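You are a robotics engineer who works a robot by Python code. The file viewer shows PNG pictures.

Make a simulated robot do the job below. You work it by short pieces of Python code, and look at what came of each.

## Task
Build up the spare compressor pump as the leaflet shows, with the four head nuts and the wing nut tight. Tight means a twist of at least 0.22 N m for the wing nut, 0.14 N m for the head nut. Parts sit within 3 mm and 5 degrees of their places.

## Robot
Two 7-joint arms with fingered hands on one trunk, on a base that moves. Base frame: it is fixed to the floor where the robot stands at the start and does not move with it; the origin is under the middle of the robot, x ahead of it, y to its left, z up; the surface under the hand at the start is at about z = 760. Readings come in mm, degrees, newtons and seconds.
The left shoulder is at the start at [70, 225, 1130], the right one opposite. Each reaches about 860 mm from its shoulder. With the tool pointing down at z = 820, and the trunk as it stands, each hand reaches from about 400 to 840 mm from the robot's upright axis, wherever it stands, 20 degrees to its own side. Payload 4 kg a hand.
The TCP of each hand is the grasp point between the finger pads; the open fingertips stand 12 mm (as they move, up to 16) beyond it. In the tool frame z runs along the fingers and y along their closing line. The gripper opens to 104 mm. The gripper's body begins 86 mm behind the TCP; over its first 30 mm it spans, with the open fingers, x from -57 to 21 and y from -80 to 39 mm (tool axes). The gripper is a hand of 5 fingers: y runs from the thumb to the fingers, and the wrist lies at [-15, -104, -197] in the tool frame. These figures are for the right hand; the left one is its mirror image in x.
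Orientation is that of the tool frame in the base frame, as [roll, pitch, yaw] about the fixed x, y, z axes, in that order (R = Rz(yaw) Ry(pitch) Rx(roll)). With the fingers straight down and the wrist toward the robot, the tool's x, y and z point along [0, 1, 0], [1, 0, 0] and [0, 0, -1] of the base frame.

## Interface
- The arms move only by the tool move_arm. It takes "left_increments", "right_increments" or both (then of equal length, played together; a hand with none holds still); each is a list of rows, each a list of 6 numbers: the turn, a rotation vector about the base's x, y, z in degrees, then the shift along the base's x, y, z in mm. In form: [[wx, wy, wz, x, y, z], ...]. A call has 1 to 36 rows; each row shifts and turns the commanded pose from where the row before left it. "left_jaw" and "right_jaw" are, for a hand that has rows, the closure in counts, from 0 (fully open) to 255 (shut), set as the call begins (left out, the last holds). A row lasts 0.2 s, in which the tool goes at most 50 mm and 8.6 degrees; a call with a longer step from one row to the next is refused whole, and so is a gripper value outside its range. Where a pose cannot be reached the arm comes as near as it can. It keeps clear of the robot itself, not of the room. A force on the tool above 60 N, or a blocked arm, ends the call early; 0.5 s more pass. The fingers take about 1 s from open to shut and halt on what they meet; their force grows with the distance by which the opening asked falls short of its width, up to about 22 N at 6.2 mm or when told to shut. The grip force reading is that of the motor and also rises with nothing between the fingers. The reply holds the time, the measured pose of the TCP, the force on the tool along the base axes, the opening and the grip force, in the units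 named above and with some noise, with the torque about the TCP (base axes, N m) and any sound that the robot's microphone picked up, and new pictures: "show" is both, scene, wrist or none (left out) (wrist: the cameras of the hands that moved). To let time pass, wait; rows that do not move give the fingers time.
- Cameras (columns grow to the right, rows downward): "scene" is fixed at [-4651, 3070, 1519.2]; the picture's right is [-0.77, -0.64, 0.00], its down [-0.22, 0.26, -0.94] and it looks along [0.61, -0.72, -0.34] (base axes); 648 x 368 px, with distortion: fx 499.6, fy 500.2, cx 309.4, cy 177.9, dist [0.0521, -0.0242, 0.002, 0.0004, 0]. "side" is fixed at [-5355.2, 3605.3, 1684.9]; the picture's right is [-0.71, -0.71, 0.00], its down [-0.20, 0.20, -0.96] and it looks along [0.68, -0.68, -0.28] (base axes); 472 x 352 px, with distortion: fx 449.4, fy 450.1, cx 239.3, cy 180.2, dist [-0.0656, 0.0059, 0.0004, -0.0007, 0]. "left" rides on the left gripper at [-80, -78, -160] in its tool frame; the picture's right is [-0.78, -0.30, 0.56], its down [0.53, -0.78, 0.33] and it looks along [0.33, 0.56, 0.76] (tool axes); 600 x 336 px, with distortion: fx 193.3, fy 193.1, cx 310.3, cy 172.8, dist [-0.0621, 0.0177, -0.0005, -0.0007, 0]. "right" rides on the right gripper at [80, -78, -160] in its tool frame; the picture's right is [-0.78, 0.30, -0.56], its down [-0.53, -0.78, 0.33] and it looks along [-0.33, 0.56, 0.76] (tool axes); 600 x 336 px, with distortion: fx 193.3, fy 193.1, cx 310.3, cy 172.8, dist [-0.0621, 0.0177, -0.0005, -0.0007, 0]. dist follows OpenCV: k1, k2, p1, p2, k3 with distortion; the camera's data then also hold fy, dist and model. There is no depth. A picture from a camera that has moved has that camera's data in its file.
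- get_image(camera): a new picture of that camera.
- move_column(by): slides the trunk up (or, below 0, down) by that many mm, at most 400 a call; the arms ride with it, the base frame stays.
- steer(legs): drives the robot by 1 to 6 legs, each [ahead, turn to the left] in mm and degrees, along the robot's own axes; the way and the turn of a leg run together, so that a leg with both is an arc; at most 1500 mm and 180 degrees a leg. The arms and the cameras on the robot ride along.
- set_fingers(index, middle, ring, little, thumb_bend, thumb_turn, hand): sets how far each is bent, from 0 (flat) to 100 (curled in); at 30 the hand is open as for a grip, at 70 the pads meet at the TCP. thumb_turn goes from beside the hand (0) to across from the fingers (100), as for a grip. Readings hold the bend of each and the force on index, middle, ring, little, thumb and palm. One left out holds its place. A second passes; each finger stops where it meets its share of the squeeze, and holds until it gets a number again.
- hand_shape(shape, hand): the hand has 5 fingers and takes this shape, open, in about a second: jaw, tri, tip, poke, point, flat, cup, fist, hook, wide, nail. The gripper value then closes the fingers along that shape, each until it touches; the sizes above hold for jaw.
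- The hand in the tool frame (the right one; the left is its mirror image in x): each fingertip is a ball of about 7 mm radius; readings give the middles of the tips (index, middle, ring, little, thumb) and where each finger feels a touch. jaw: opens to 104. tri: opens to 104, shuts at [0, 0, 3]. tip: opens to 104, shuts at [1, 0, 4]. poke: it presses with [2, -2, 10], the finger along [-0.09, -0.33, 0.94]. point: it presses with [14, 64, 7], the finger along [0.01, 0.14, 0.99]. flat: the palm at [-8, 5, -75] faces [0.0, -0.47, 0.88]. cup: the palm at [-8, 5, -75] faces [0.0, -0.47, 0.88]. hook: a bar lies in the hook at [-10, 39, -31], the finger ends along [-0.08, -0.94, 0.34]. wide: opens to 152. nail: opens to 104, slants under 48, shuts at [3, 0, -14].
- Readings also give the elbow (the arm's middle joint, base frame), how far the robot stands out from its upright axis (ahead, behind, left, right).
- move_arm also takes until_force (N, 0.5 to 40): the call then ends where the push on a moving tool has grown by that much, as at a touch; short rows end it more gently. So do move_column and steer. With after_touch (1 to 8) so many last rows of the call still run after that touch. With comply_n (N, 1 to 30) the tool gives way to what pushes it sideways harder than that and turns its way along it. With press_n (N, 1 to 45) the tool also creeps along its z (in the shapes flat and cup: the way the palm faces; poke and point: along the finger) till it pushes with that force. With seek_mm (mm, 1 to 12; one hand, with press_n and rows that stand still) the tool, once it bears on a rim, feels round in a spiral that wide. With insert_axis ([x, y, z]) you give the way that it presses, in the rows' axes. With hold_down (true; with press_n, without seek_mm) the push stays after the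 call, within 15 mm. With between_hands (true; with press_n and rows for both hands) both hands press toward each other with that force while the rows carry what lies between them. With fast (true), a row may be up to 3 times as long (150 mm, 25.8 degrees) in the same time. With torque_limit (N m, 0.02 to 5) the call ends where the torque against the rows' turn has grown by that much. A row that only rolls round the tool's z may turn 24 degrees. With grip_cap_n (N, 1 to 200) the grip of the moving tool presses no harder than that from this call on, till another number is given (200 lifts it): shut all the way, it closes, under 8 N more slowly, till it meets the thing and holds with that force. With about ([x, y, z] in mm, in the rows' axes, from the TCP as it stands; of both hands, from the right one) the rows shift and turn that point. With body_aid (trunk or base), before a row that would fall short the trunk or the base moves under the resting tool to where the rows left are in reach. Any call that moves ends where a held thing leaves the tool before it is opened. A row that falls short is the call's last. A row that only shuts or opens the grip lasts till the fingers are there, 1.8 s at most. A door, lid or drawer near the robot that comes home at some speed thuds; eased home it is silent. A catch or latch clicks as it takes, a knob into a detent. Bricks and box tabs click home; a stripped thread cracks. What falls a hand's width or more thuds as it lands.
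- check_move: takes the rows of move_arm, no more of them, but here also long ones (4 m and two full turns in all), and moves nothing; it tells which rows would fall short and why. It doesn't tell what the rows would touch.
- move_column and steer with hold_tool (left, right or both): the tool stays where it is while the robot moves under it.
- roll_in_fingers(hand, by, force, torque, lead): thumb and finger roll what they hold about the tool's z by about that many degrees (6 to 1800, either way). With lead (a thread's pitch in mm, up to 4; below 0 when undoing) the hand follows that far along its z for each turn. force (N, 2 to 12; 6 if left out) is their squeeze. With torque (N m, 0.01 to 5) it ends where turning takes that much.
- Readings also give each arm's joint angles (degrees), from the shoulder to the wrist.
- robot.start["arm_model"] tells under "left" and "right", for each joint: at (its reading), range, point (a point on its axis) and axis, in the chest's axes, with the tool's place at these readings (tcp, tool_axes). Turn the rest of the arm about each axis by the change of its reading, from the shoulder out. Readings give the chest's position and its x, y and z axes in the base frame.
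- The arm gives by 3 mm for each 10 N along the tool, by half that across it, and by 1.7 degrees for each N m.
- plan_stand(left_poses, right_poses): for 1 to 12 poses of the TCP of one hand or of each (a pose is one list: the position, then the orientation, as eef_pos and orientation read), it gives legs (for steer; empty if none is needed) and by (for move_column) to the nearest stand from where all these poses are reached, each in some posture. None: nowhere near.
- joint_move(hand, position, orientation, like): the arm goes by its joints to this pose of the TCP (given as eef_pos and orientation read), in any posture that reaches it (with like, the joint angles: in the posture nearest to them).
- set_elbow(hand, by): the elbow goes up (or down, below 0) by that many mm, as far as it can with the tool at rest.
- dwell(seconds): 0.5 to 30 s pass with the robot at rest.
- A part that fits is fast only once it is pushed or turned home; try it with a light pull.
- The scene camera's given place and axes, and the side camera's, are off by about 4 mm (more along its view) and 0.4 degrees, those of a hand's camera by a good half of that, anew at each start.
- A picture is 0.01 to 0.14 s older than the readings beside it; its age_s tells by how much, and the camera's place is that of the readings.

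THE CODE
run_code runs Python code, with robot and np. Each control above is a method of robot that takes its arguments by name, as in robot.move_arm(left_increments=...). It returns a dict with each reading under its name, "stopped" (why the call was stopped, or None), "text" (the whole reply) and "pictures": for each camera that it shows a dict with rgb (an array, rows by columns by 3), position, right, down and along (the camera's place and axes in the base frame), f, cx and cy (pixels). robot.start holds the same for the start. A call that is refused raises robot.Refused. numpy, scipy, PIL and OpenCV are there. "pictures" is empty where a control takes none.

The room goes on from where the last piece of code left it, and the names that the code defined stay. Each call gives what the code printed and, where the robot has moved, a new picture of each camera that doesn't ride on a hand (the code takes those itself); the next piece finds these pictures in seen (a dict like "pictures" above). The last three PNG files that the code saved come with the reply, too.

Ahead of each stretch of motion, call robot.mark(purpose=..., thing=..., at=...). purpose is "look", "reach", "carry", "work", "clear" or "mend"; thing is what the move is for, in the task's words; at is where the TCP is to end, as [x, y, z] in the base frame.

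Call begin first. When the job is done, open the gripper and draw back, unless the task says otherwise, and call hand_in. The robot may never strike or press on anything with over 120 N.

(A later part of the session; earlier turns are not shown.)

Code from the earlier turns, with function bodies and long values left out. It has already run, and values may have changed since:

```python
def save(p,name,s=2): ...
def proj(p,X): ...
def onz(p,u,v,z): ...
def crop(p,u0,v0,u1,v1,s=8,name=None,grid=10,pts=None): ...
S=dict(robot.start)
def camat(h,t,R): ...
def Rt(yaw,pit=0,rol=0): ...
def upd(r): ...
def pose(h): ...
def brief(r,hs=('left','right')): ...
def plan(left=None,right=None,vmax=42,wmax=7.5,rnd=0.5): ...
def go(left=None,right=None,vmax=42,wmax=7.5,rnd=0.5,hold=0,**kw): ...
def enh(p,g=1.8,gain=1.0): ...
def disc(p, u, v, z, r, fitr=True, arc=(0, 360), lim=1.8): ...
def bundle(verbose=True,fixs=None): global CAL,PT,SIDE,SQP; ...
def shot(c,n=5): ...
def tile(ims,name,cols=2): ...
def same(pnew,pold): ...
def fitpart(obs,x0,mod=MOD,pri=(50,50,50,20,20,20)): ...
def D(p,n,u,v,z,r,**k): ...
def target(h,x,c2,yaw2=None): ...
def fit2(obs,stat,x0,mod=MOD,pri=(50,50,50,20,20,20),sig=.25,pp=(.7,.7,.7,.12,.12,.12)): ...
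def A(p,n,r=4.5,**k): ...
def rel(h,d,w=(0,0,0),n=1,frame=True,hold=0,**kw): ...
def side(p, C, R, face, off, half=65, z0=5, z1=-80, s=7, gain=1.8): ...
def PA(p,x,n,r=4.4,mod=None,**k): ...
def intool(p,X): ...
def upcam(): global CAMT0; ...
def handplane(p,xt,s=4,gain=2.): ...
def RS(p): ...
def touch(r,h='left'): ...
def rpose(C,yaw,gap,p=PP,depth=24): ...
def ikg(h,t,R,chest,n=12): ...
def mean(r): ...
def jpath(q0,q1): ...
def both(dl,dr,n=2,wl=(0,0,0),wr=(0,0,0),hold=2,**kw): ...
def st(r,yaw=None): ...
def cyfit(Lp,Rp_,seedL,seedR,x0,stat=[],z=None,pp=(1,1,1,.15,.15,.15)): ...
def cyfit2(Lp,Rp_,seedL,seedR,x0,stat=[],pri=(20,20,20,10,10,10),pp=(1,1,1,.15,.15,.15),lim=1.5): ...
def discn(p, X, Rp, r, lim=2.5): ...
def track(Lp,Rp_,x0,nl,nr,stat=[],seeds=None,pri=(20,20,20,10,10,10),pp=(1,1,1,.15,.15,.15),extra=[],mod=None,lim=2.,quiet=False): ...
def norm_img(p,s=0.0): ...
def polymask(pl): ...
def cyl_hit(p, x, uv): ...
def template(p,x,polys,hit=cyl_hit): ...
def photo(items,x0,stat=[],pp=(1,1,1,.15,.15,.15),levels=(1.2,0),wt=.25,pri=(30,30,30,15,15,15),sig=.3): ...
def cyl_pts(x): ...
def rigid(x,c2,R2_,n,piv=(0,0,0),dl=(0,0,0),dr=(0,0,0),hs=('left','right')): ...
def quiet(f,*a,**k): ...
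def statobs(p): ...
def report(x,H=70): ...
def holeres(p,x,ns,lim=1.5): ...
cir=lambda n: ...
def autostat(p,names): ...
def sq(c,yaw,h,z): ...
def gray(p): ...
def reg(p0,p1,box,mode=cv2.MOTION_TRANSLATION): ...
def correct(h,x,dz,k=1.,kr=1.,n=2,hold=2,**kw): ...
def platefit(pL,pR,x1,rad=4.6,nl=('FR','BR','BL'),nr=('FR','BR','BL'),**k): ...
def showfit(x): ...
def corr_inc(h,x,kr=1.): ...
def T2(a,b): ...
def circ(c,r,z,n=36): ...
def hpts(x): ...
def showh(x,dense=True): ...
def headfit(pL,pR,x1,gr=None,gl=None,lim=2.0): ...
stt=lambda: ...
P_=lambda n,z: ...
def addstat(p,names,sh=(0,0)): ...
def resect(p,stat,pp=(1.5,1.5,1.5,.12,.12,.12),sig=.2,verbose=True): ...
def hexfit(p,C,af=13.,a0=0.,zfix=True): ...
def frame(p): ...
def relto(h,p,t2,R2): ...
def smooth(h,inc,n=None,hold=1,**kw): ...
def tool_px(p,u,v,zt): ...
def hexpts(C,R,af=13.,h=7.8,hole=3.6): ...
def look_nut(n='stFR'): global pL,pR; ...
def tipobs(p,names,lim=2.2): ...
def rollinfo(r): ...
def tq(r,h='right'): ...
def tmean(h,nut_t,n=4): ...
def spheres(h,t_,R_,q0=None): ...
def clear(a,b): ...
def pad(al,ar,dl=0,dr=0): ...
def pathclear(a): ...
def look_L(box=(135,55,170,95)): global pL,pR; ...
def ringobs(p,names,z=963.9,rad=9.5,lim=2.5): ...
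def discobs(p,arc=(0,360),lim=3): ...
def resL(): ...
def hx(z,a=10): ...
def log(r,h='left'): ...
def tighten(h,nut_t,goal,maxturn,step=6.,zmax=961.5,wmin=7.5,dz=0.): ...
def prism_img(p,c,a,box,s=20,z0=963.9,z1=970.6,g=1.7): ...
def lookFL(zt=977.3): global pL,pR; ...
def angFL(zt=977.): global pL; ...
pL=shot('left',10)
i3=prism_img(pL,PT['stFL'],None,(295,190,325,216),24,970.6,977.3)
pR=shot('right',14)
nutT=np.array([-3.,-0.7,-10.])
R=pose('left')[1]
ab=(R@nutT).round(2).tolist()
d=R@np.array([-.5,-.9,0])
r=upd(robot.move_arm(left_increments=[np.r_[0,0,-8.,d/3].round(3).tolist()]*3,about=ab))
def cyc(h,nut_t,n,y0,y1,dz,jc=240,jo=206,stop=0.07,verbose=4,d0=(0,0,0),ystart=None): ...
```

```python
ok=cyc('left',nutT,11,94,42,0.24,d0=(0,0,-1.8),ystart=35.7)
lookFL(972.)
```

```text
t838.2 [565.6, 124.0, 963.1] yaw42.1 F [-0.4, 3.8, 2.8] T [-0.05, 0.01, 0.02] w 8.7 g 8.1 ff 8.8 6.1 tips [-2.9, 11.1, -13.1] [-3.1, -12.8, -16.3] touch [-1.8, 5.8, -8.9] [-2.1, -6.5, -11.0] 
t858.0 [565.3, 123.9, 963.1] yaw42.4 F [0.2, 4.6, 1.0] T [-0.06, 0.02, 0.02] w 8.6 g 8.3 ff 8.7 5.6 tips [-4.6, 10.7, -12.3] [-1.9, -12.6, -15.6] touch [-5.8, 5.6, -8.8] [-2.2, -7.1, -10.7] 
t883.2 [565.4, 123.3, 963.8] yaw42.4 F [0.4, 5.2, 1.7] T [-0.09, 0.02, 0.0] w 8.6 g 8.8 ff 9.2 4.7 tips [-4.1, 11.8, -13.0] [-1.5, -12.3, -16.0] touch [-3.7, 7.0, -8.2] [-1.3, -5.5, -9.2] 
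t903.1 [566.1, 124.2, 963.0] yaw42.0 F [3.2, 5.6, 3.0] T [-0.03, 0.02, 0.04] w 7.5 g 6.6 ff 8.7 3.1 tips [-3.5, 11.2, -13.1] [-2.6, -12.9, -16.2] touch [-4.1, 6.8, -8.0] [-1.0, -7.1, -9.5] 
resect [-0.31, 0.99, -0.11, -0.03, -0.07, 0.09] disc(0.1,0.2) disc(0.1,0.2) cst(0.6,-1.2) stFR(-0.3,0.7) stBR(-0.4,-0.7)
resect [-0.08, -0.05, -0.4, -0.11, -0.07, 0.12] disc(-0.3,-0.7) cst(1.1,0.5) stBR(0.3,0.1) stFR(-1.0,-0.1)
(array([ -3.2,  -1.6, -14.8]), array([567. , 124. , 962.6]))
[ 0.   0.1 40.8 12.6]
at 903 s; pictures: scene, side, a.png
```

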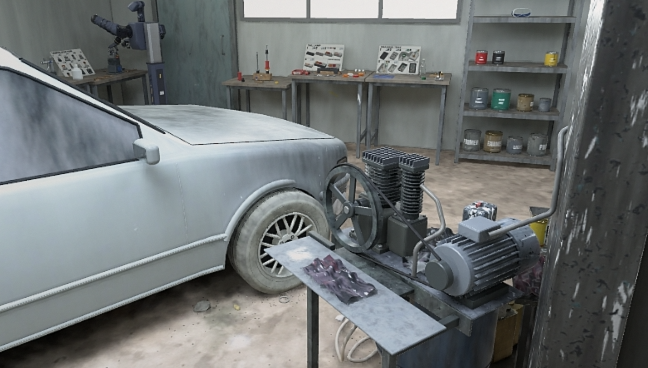

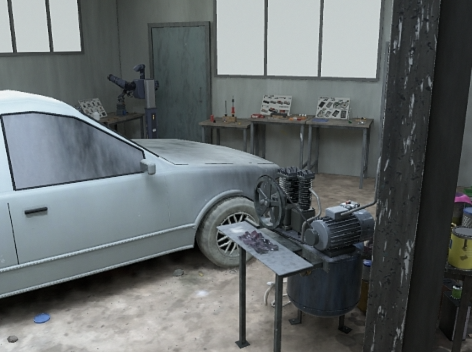

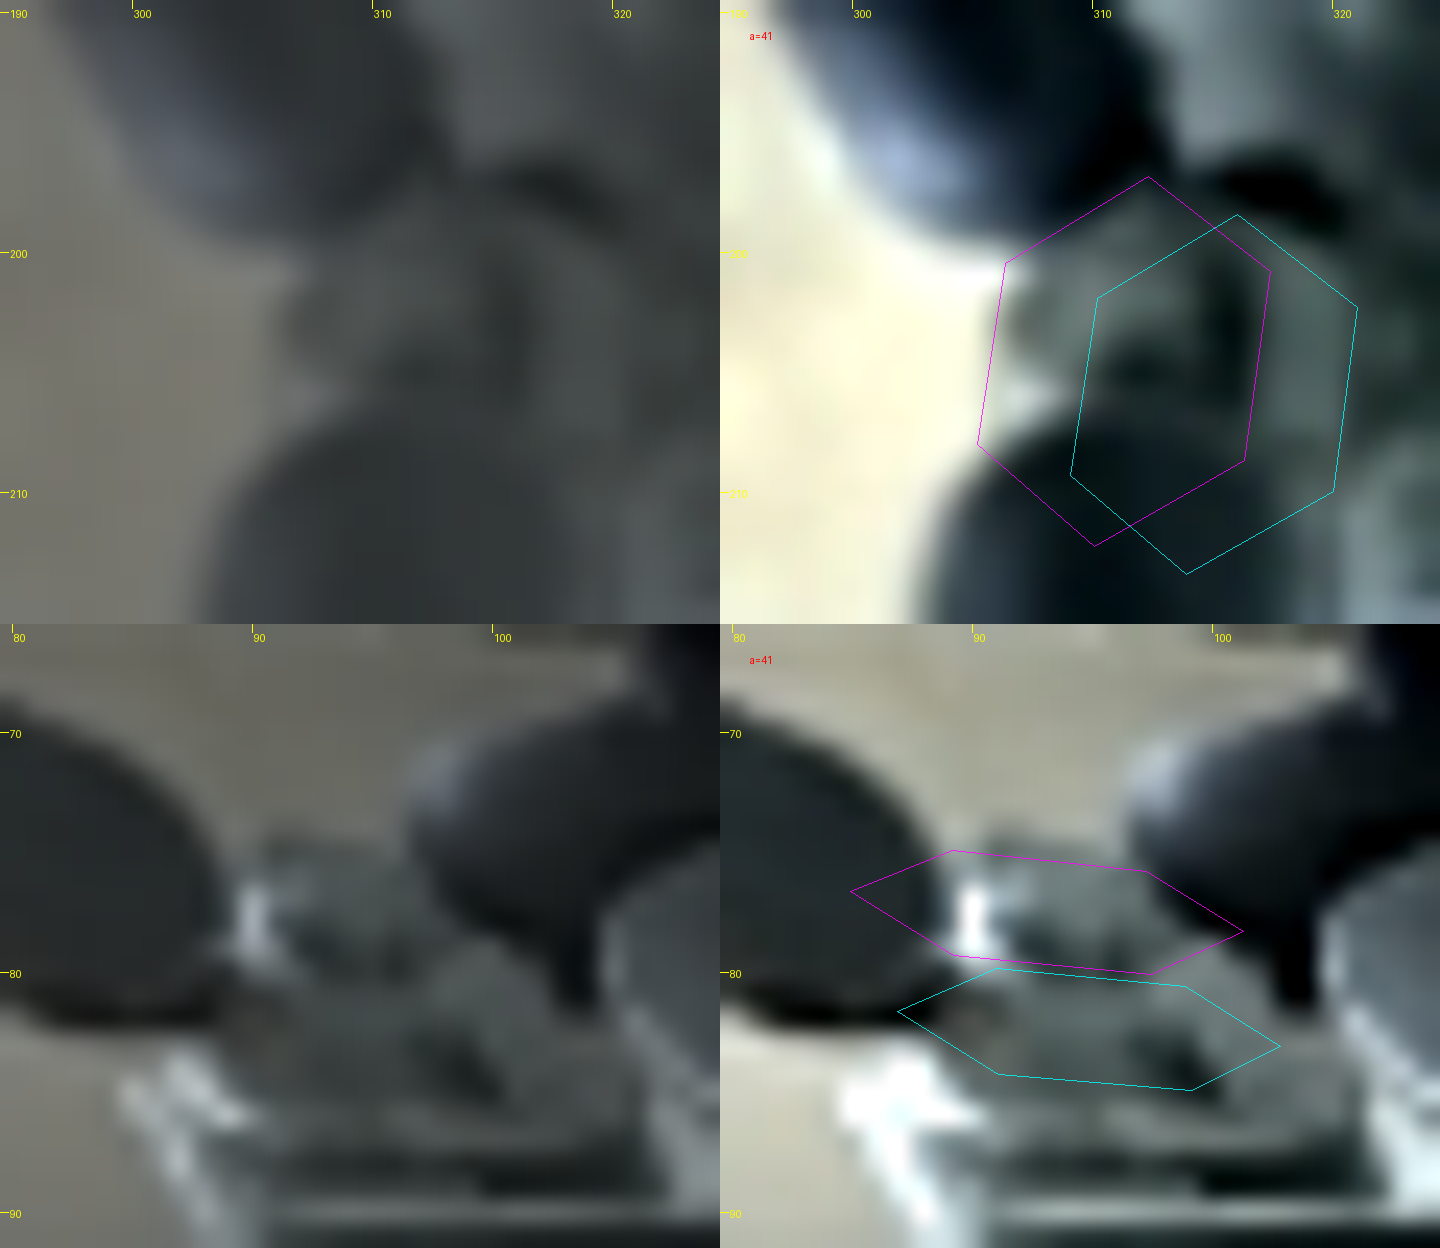

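```python
def cyc(h,nut_t,n,y0,y1,ztar,jc=240,jo=206,stop=0.07,d0=(0,0,0),dzt=0.22,zmin=959.8):
    for i in range(n):
        y=S[h+'_orientation'][2]-90
        R=pose(h)[1];ab=(R@nut_t).round(2).tolist();k=int(np.ceil((y0-y)/8.4));d=np.array(d0,float)*(i==0)
        r=upd(robot.move_arm(**{h+'_increments':[[0]*6]+[np.r_[0,0,(y0-y)/k,d/k].round(4).tolist()]*k,h+'_jaw':jo},about=ab))
        z0=r[h+'_eef_pos'][2];dz=float(np.clip(0.7*(max(ztar-i*dzt,zmin)-z0),-2,0.5));f0=r[h+'_contact_force']
        R=pose(h)[1];ab=(R@nut_t).round(2).tolist();k=int(np.ceil((y0-y1)/8.4))
        r=upd(robot.move_arm(**{h+'_increments':[[0,0,0,0,0,dz]]+[[0,0,-(y0-y1)/k,0,0,-dzt/k]]*k,h+'_jaw':jc},about=ab))
        bad=r['stopped'] or r[h+'_torque'][2]>stop or not 7<r[h+'_grip_width']<13.5 or np.linalg.norm(r[h+'_contact_force'])>9
        print(z0,f0,end=' ');log(r,h)
        if bad: print('stop at',i);return False
    return True
ok=cyc('left',nutT,7,92,42,960.6,d0=(0.5,1.2,-1.))
lookFL(970.6)
```

```text
961.2 [-0.4, 0.7, -0.8] t909.3 [564.4, 123.7, 962.7] yaw42.0 F [1.1, 1.8, 2.0] T [-0.02, 0.01, 0.0] w 8.5 g 9.2 ff 9.4 7.5 tips [-4.0, 10.9, -12.3] [-3.1, -12.7, -15.1] touch [-6.6, 6.7, -7.5] [-2.1, -6.7, -9.9] 
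959.3 [0.2, 0.3, -0.4] t914.4 [566.3, 123.8, 961.8] yaw42.0 F [1.0, 1.6, 4.8] T [-0.05, -0.01, 0.04] w 9.1 g 9.5 ff 10.2 8.2 tips [-3.2, 11.3, -14.1] [-3.4, -12.7, -16.5] touch [-5.7, 6.1, -8.4] [-2.7, -8.1, -8.7] 
961.4 [0.5, 0.7, -0.2] t919.7 [566.8, 124.1, 961.0] yaw41.8 F [0.4, 1.4, 4.6] T [0.01, 0.0, 0.02] w 10.3 g 14.8 ff 12.9 12.4 tips [-2.9, 11.4, -14.3] [-1.8, -13.2, -16.1] touch [-4.5, 6.7, -8.7] [-1.1, -8.6, -8.5] 
960.6 [-0.1, -0.8, 0.3] t925.3 [566.7, 124.3, 960.6] yaw42.2 F [0.4, 1.2, 3.0] T [-0.01, -0.03, -0.01] w 9.7 g 12.4 ff 13.0 11.4 tips [-3.5, 12.1, -15.1] [-1.9, -12.9, -15.5] touch [-5.1, 7.0, -7.9] [-3.0, -8.7, -9.0] 
960.5 [-0.7, 0.0, -0.3] t930.9 [565.7, 122.9, 958.9] yaw41.9 F [-0.3, 3.1, 0.9] T [-0.03, 0.02, 0.03] w 9.4 g 12.6 ff 11.2 9.1 tips [-3.2, 11.7, -14.0] [-2.3, -12.2, -15.6] touch [-3.6, 6.7, -7.9] [-4.1, -8.5, -9.5] 
959.4 [0.0, -0.3, -0.3] t936.5 [567.1, 123.7, 960.7] yaw42.0 F [2.1, 1.2, 2.6] T [-0.05, 0.01, 0.0] w 7.7 g 6.0 ff 7.9 6.5 tips [-4.0, 10.9, -12.8] [-3.7, -12.8, -15.0] touch [0.3, 5.9, -8.4] [-1.8, -7.3, -10.3] 
958.9 [0.1, -0.2, -0.3] t942.0 [566.3, 123.9, 961.1] yaw42.4 F [0.2, 0.6, 2.9] T [-0.04, -0.03, 0.03] w 9.4 g 10.6 ff 9.4 9.7 tips [-2.8, 10.9, -13.8] [-4.4, -12.4, -15.7] touch [-5.8, 6.1, -8.9] [-2.1, -7.8, -9.1] 
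resect [0.43, 1.37, 0.64, -0.07, -0.03, 0.09] disc(0.2,0.1) disc(0.2,0.1) cst(0.1,-4.1) stFR(-0.2,0.4) stBR(-0.9,-0.0)
resect [-0.92, -0.6, 0.47, -0.07, 0.02, 0.03] disc(0.5,0.6) cst(0.1,0.0) stBR(-0.2,-0.2) stFR(-0.2,-0.2)
(array([ -3.8,  -1.7, -15.5]), array([566.6, 124.4, 961.9]))
[ 0.   0.4 49.8 13.7]
at 942 s; pictures: scene, side, a.png
```

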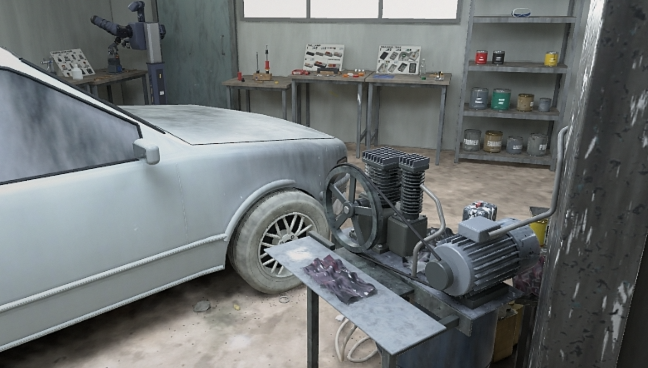

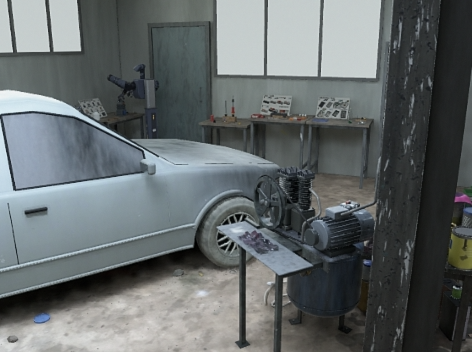

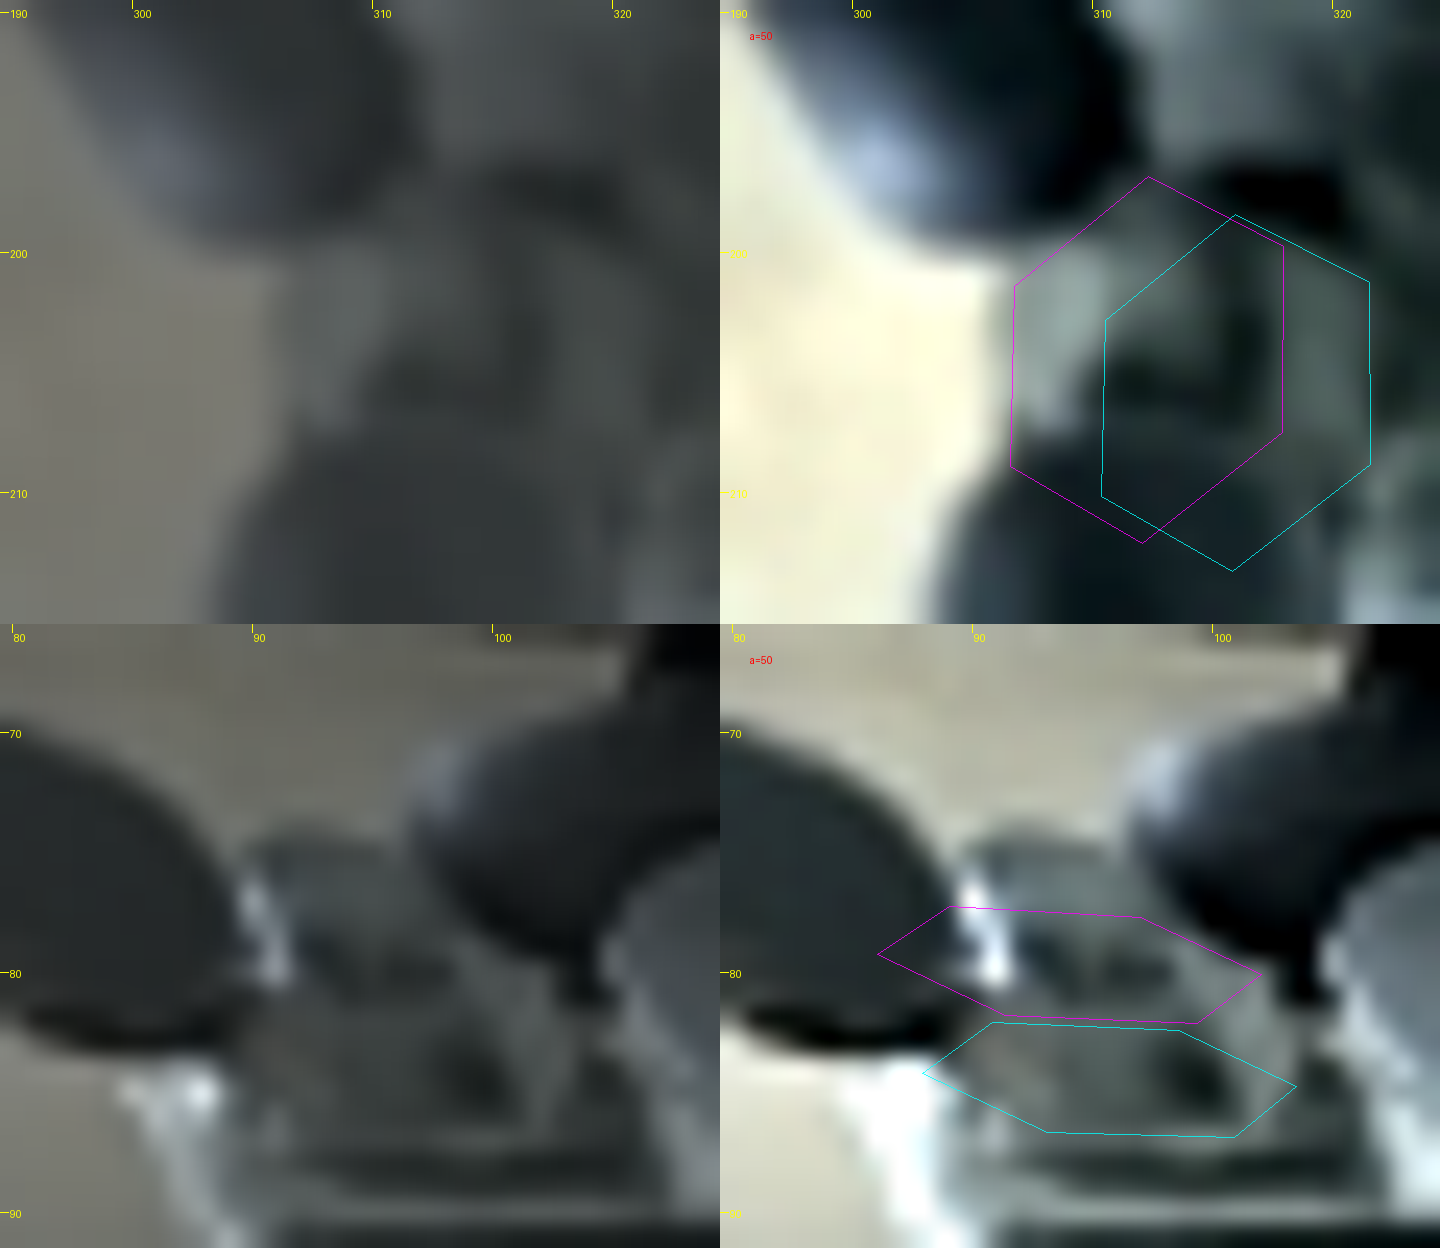

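```python
ok=cyc('left',nutT,4,92,42,959.6,stop=0.055,zmin=959.5,dzt=0.3)
lookFL(970.6)
```

```text
959.2 [0.5, -0.4, 0.2] t947.0 [565.1, 124.3, 961.2] yaw41.8 F [0.2, 0.9, 1.7] T [0.01, -0.03, -0.02] w 9.5 g 12.3 ff 10.9 10.2 tips [-2.6, 11.3, -14.8] [-1.9, -12.8, -15.3] touch [-5.3, 6.1, -9.2] [-1.9, -8.5, -9.7] 
958.8 [1.0, 1.0, -0.2] t952.0 [564.8, 125.1, 961.4] yaw42.0 F [0.8, 1.0, 2.6] T [0.05, -0.01, 0.03] w 8.8 g 9.8 ff 8.5 7.4 tips [-2.3, 10.6, -13.6] [-1.7, -12.7, -16.2] touch [-5.7, 5.8, -8.3] [-2.0, -8.0, -8.4] 
961.4 [0.6, -0.4, 1.0] t956.4 [566.1, 124.7, 960.4] yaw41.8 F [0.6, 0.9, 3.0] T [-0.02, 0.0, -0.01] w 9.3 g 13.4 ff 9.9 8.8 tips [-3.4, 11.2, -14.0] [-3.1, -12.4, -15.3] touch [-2.1, 5.7, -8.5] [-0.9, -7.0, -8.7] 
959.5 [-0.5, -0.1, -0.3] t961.5 [566.4, 123.2, 961.1] yaw42.4 F [1.3, 1.5, 3.2] T [0.02, -0.01, 0.05] w 8.1 g 8.2 ff 8.3 6.8 tips [-3.6, 9.8, -14.2] [-3.2, -13.7, -14.3] touch [-3.2, 6.3, -9.4] [-1.1, -8.0, -9.6] 
resect [0.71, 0.16, 0.63, 0.0, -0.06, 0.06] disc(0.0,0.0) disc(0.0,0.0) cst(0.5,-0.2) stFR(-0.1,0.7) stBR(-0.8,-0.2)
resect [-0.7, -0.55, 0.35, -0.07, 0.02, 0.04] disc(0.5,0.6) cst(0.1,0.0) stBR(-0.2,-0.1) stFR(-0.3,-0.2)
(array([ -3.4,  -2.2, -17.3]), array([567.3, 124.5, 960. ]))
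[ 0.  -0.  58.7 13. ]
at 962 s; pictures: scene, side, a.png
```

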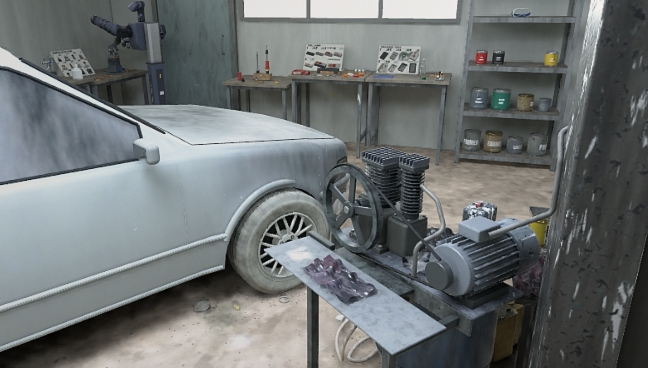

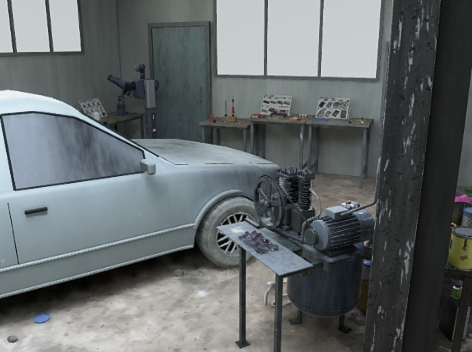

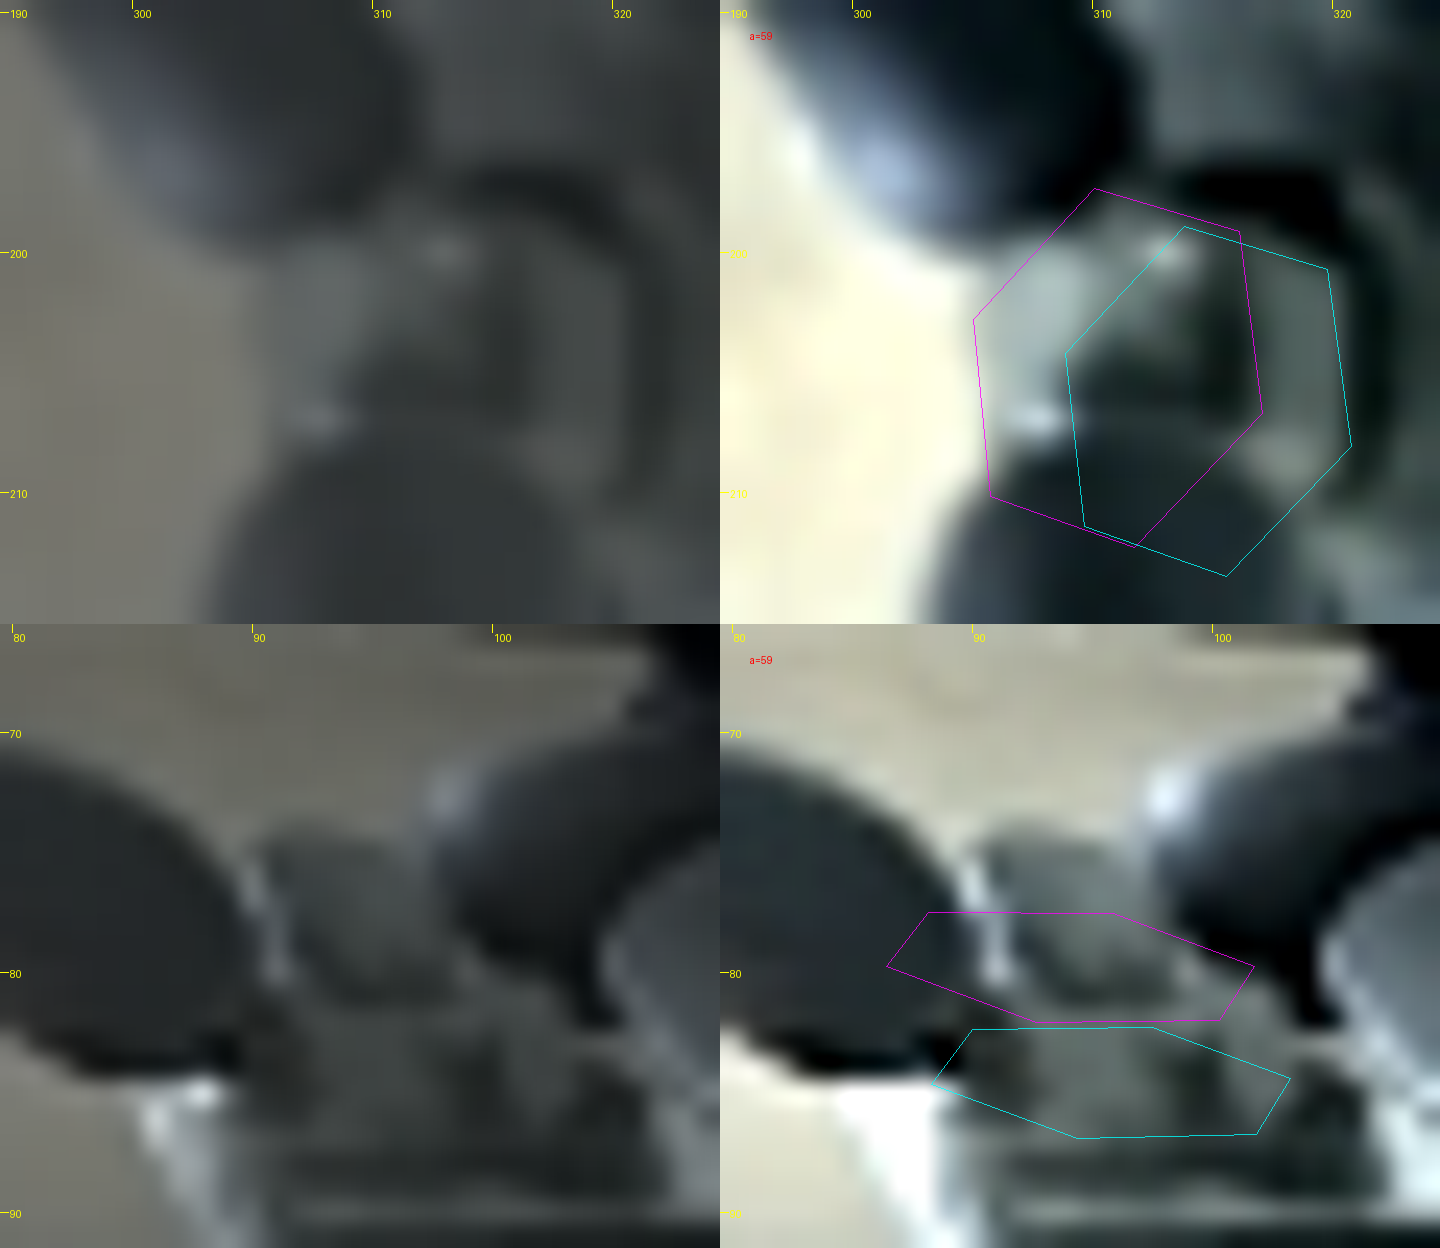

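```python
t0=pose('left')[0]
RLo=Rt(-12,5,-22);tLo=np.array([598,297,972.])
wl=[((t0[0]-3,t0[1]+4,1005),Rt(38)),((572,220,1010),Rt(12,3,-10)),(tLo,RLo)]
Rp=Rt(112);tp=np.r_[PT['nut2'][:2],785.]-Rp@np.array([2.6,-.7,0])
wr=[((715,-130,930),Rt(85,8,8)),((tp[0]+6,tp[1]-8,830),Rp),(tp,Rp)]
al=[[0]*6]+plan(left=wl,vmax=36,rnd=.4)['left_increments'];ar=plan(right=wr,vmax=36,rnd=.5)['right_increments']
a=pad(al,ar);print(len(al),len(ar));print(robot.check_move(**a)['text']);print(pathclear(a))
c_=camat('left',tLo,RLo);print(c_['position'],proj(c_,PT['stBR']),proj(c_,PT['stBR']+[0,0,10]),proj(c_,PT['cst']),proj(c_,PT['disc']))
for y in (112,92,53,40): print(y,robot.check_move(**plan(right=[((660,-60,1050),Rt(y)),((656,84,965),Rt(y))],vmax=49,wmax=8.4))['text'].split('\n')[0])
```

```text
12 12
every row is in reach
left fingertips at the last pose, as now bent (base frame): [[606.0, 298.0, 985.0], [596.0, 328.0, 1022.0], [598.0, 346.0, 1021.0], [600.0, 359.0, 1021.0], [584.0, 303.0, 984.0]]
right fingertips at the last pose, as now bent (base frame): [[627.0, -63.0, 797.0], [646.0, -77.0, 831.0], [662.0, -74.0, 839.0], [672.0, -71.0, 846.0], [640.0, -94.0, 799.0]]
[(217, -33, 219), (216, -27, 206), (221, -11, 187), (246, 7, 169), (275, 22, 152), (284, 40, 132), (285, 58, 111), (285, 72, 91), (287, 86, 70), (298, 100, 56), (310, 109, 49), (316, 113, 48)]
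[ 504.   303.5 1144.2] [429.6  88. ] [431.3  80.9] [464.6  64.3] [450.6 103.5]
112 every row is in reach
92 every row is in reach
53 every row is in reach
40 every row is in reach
at 962 s; pictures: scene, side
```

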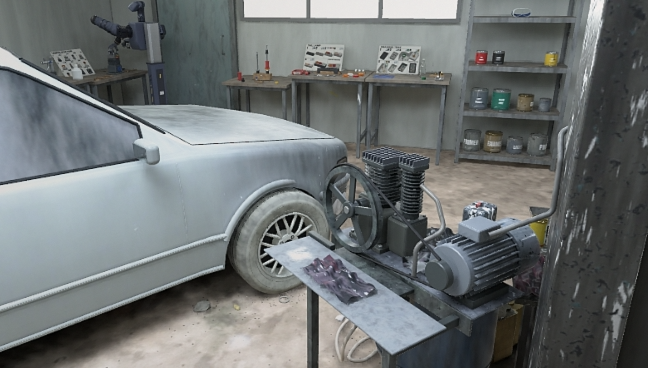

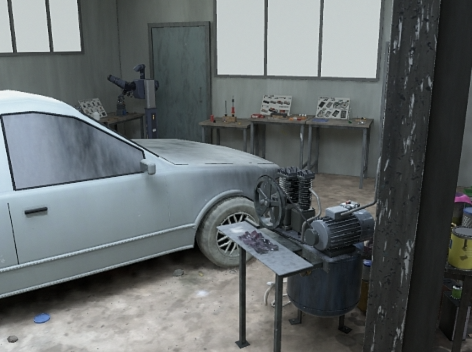

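```python
tLo=np.array([630,243,972.]);RLo=Rt(-12,5,-20)
wl=[((t0[0]-3,t0[1]+4,1005),Rt(38)),((585,205,1010),Rt(12,3,-10)),(tLo,RLo)]
al=[[0]*6]+plan(left=wl,vmax=36,rnd=.4)['left_increments']
a=pad(al,ar+[[0]*6]);print(robot.check_move(**a)['text'].split('\n')[0]);print(pathclear(a)[-3:])
robot.mark(purpose='reach',thing='head nut',at=[round(tp[0]),round(tp[1]),762])
r=upd(robot.move_arm(**a,left_jaw=200,right_jaw=210));brief(r)
pR=shot('right',10);pL=shot('left',10)
save(enh(pL,1.3,1.1),'b.png',2)
obs=[]
for n,rad in(('nut2',3.8),('wn',3.2),('lid',3.3),('filt',14)):
    q=proj(pR,PT[n])
    if 5<q[0]<595 and 5<q[1]<330:
        a_,b_,_=disc(pR,q[0],q[1],PT[n][2],rad,fitr=False,lim=4);print(n,q.round(1),round(a_,1),round(b_,1));obs.append((pR,n,a_,b_))
print(tool_px(pR,obs[0][2],obs[0][3],S['right_eef_pos'][2]-776.3-2.1),S['right_fingertips'])
save(enh(pR,1.3,1.1),'c.png',2)
crop(enh(pR,1.4,1.1),270,175,340,245,11,'a.png',pts=[PT['nut2']])
```

```text
every row is in reach
[(262, 67, 49), (265, 69, 48), (265, 69, 48)]
t 964.6 stopped None
  left [628.8, 243.4, 969.2] [175.0, 19.7, 76.0] F [0.4, -0.8, 0.1] T [-0.02, 0.03, 0.01] w 22.2 g 0.1 ff [0.0, 0.0, 0.1, 0.1, 0.1, 0.0]
  right [635.0, -78.3, 784.2] [-180.0, 0.1, -157.9] F [-0.7, 0.5, 0.1] T [0.0, 0.0, -0.01] w 17.5 g 0.1 ff [0.1, 0.0, 0.0, 0.0, 0.0, 0.1]
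nut2 [300.4 208.6] 301.2 208.9
filt [413.1 262. ] 411.4 262.3
[ 1.9 -1.8  5.8] [[3.4, 16.4, -13.2], [-9.9, -4.1, -46.3], [-24.7, -6.7, -55.7], [-36.2, -7.8, -61.9], [3.0, -17.2, -14.9]]
at 965 s; pictures: scene, side, b.png, c.png, a.png
```

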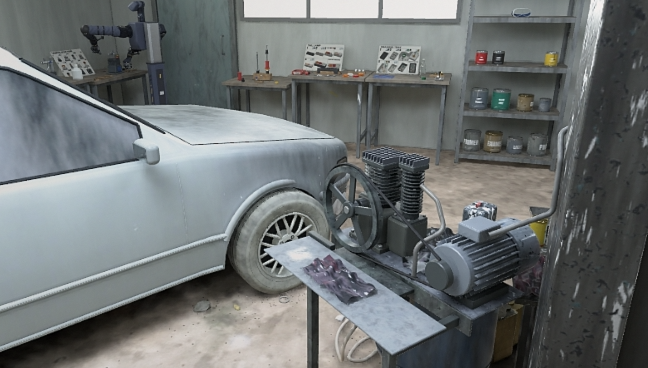

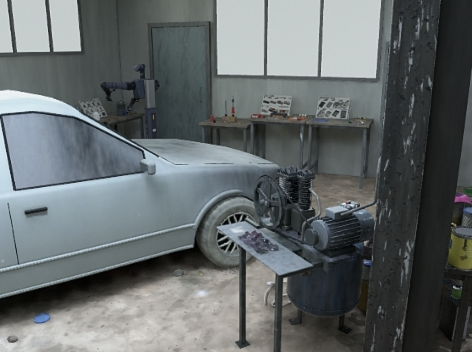

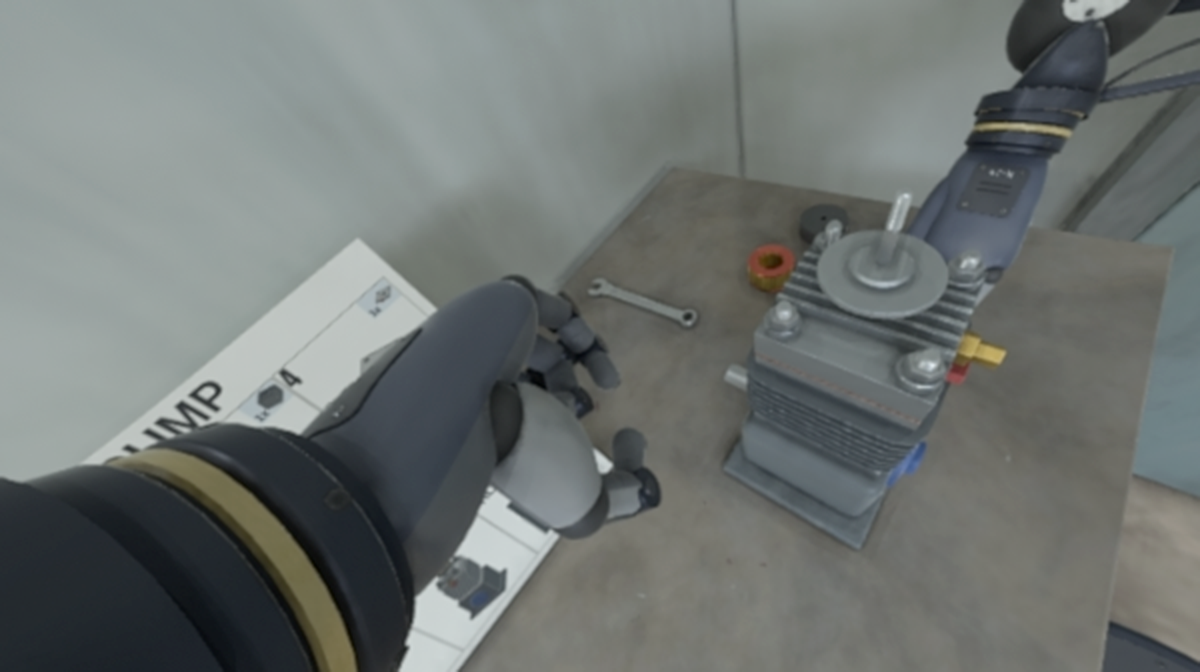

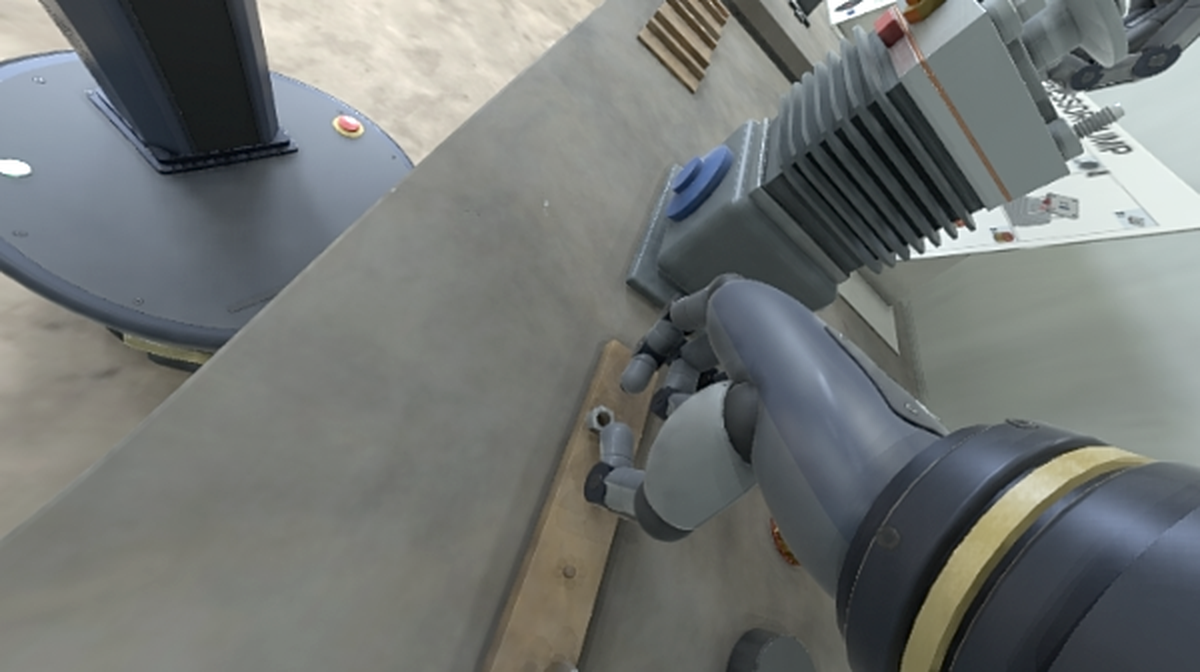

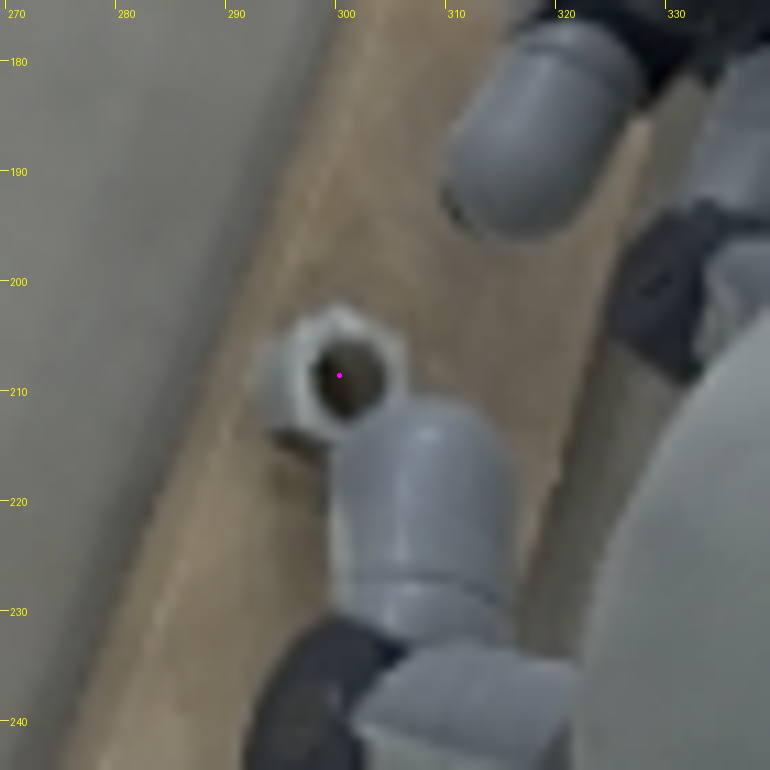

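```python
pLsp=pL
print(hexfit(pR,onz(pR,301.2,208.9,776.3),a0=112))
R=pose('right')[1];d=R@np.array([-1.0,-0.9,0]);d[2]=-20.
r=smooth('right',np.r_[0,0,1.,d],n=4,hold=0)
r=upd(robot.move_arm(right_increments=[[0]*6]*5,press_n=3));log(r,'right')
if r['right_eef_pos'][2]<764:
    r=upd(robot.move_arm(right_increments=[[0]*6]*3,right_jaw=255,grip_cap_n=5,press_n=3));log(r,'right')
    robot.mark(purpose='carry',thing='head nut',at=[655,86,965])
    r=upd(robot.move_arm(right_increments=[[0,0,0,0,0,k] for k in (4,8,8,6)]));log(r,'right')
pR=shot('right',10)
crop(enh(pR,1.4,1.1),285,175,340,230,14,'a.png')
```

```text
[  0.    0.1 114.   13. ]
t 965.7 stopped None
  right [637.3, -76.2, 764.3] [179.9, -0.1, -157.0] F [0.9, 0.6, -0.5] T [-0.02, 0.02, 0.03] w 17.5 g 0.1 ff [0.0, 0.0, 0.0, 0.1, 0.1, 0.0]
t967.1 [638.3, -77.4, 761.4] yaw-247.0 F [-0.03, 0.71, 2.4] T [0.02, 0.02, 0.0] w 18.3 g 0.1 ff 3.9 0.2 tips [3.5, 16.0, -13.6] [3.0, -17.2, -14.9] touch [6.4, 14.7, -6.8] None 
t968.2 [638.2, -77.6, 761.5] yaw-247.1 F [-0.16, 1.07, 3.23] T [0.01, 0.04, -0.02] w 10.7 g 4.8 ff 5.2 2.8 tips [3.7, 11.3, -13.9] [2.7, -13.0, -16.7] touch [4.0, 9.4, -10.1] [2.7, -7.0, -14.2] 
t969.4 [638.9, -78.7, 788.7] yaw-247.1 F [-0.1, -0.7, 0.2] T [0.0, 0.0, 0.02] w 9.6 g 4.7 ff 3.9 3.7 tips [3.7, 11.3, -13.9] [2.7, -13.0, -16.7] touch [2.0, 5.9, -11.6] [3.1, -6.8, -13.1]
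at 969 s; pictures: scene, side, a.png
```

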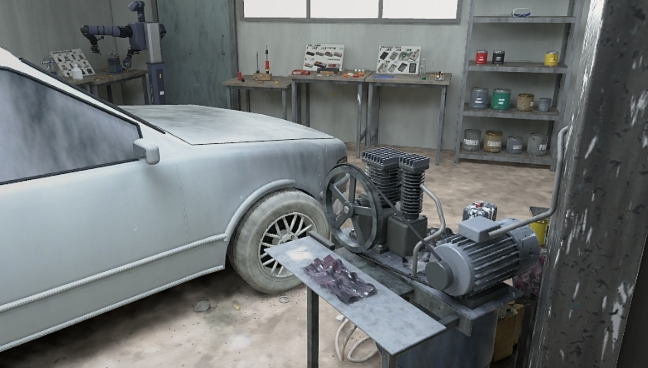

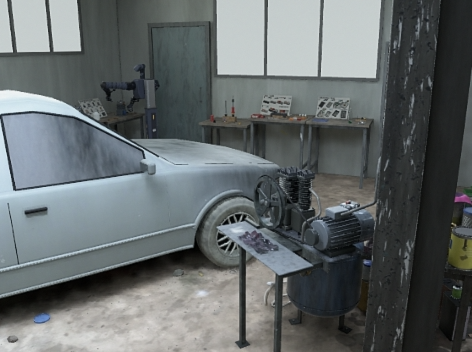

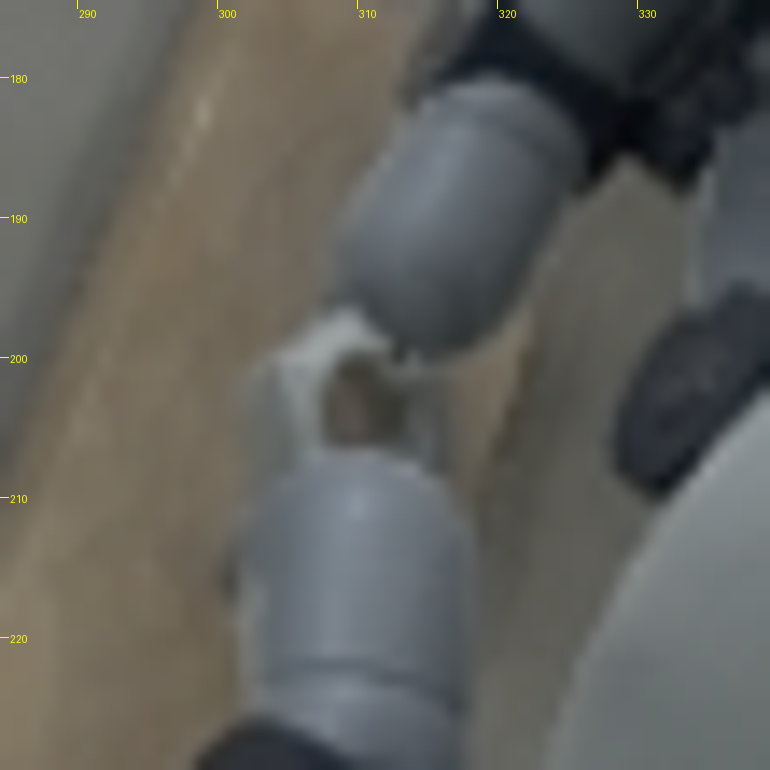

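```python
nt=tool_px(pR,310.6,203.6,-14.);print(nt)
Rp=Rt(53);tp=np.r_[PT['stBR'][:2],978.5]-Rp@np.array([nt[0],nt[1],0])
t0=pose('right')[0]
wr=[((t0[0]+8,t0[1]+4,870),Rt(100)),((668,-20,985),Rt(68)),((tp[0]+3,tp[1]-10,1003),Rp),(tp,Rp)]
a=plan(right=wr,vmax=40,rnd=0.4);print(robot.check_move(**a)['text'].split('\n')[0]);print(pathclear(dict(a,left_increments=[[0]*6]*len(a['right_increments']))))
r=go(right=wr,vmax=40,rnd=0.4,hold=2);log(r,'right')
pL=shot('left',14);pR=shot('right',14)
save(enh(pR,1.3,1.1),'b.png',2)
q=proj(pL,PT['stBR']).round().astype(int);print(q)
tile([crop(enh(pR,1.4,1.1),285,180,330,225,17),crop(enh(pL,1.3,1.),q[0]-22,q[1]-28,q[0]+23,q[1]+17,17,pts=[PT['stBR']])],'a.png')
```

```text
[  3.9  -1.4 -14. ]
every row is in reach
[(260, 69, 49), (250, 69, 52), (239, 69, 50), (226, 69, 48), (214, 69, 40), (205, 69, 38), (197, 69, 43), (178, 69, 36), (145, 69, 18), (111, 69, 7), (94, 69, -4), (89, 69, -10)]
t 972.3 stopped None
  right [656.9, 86.8, 977.3] [-179.9, 0.0, 142.9] F [-0.5, 0.1, -0.4] T [0.01, 0.0, -0.03] w 9.5 g 5.1 ff [3.7, 0.0, 0.0, 0.0, 3.5, 0.0]
t972.3 [656.9, 86.8, 977.3] yaw52.9 F [0.05, 0.16, 0.38] T [0.01, 0.0, -0.03] w 9.5 g 5.1 ff 3.7 3.5 tips [3.7, 11.3, -13.9] [2.7, -13.0, -16.7] touch [2.4, 6.2, -11.3] [2.1, -7.0, -12.8] 
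[416 112]
at 972 s; pictures: scene, side, b.png, a.png
```

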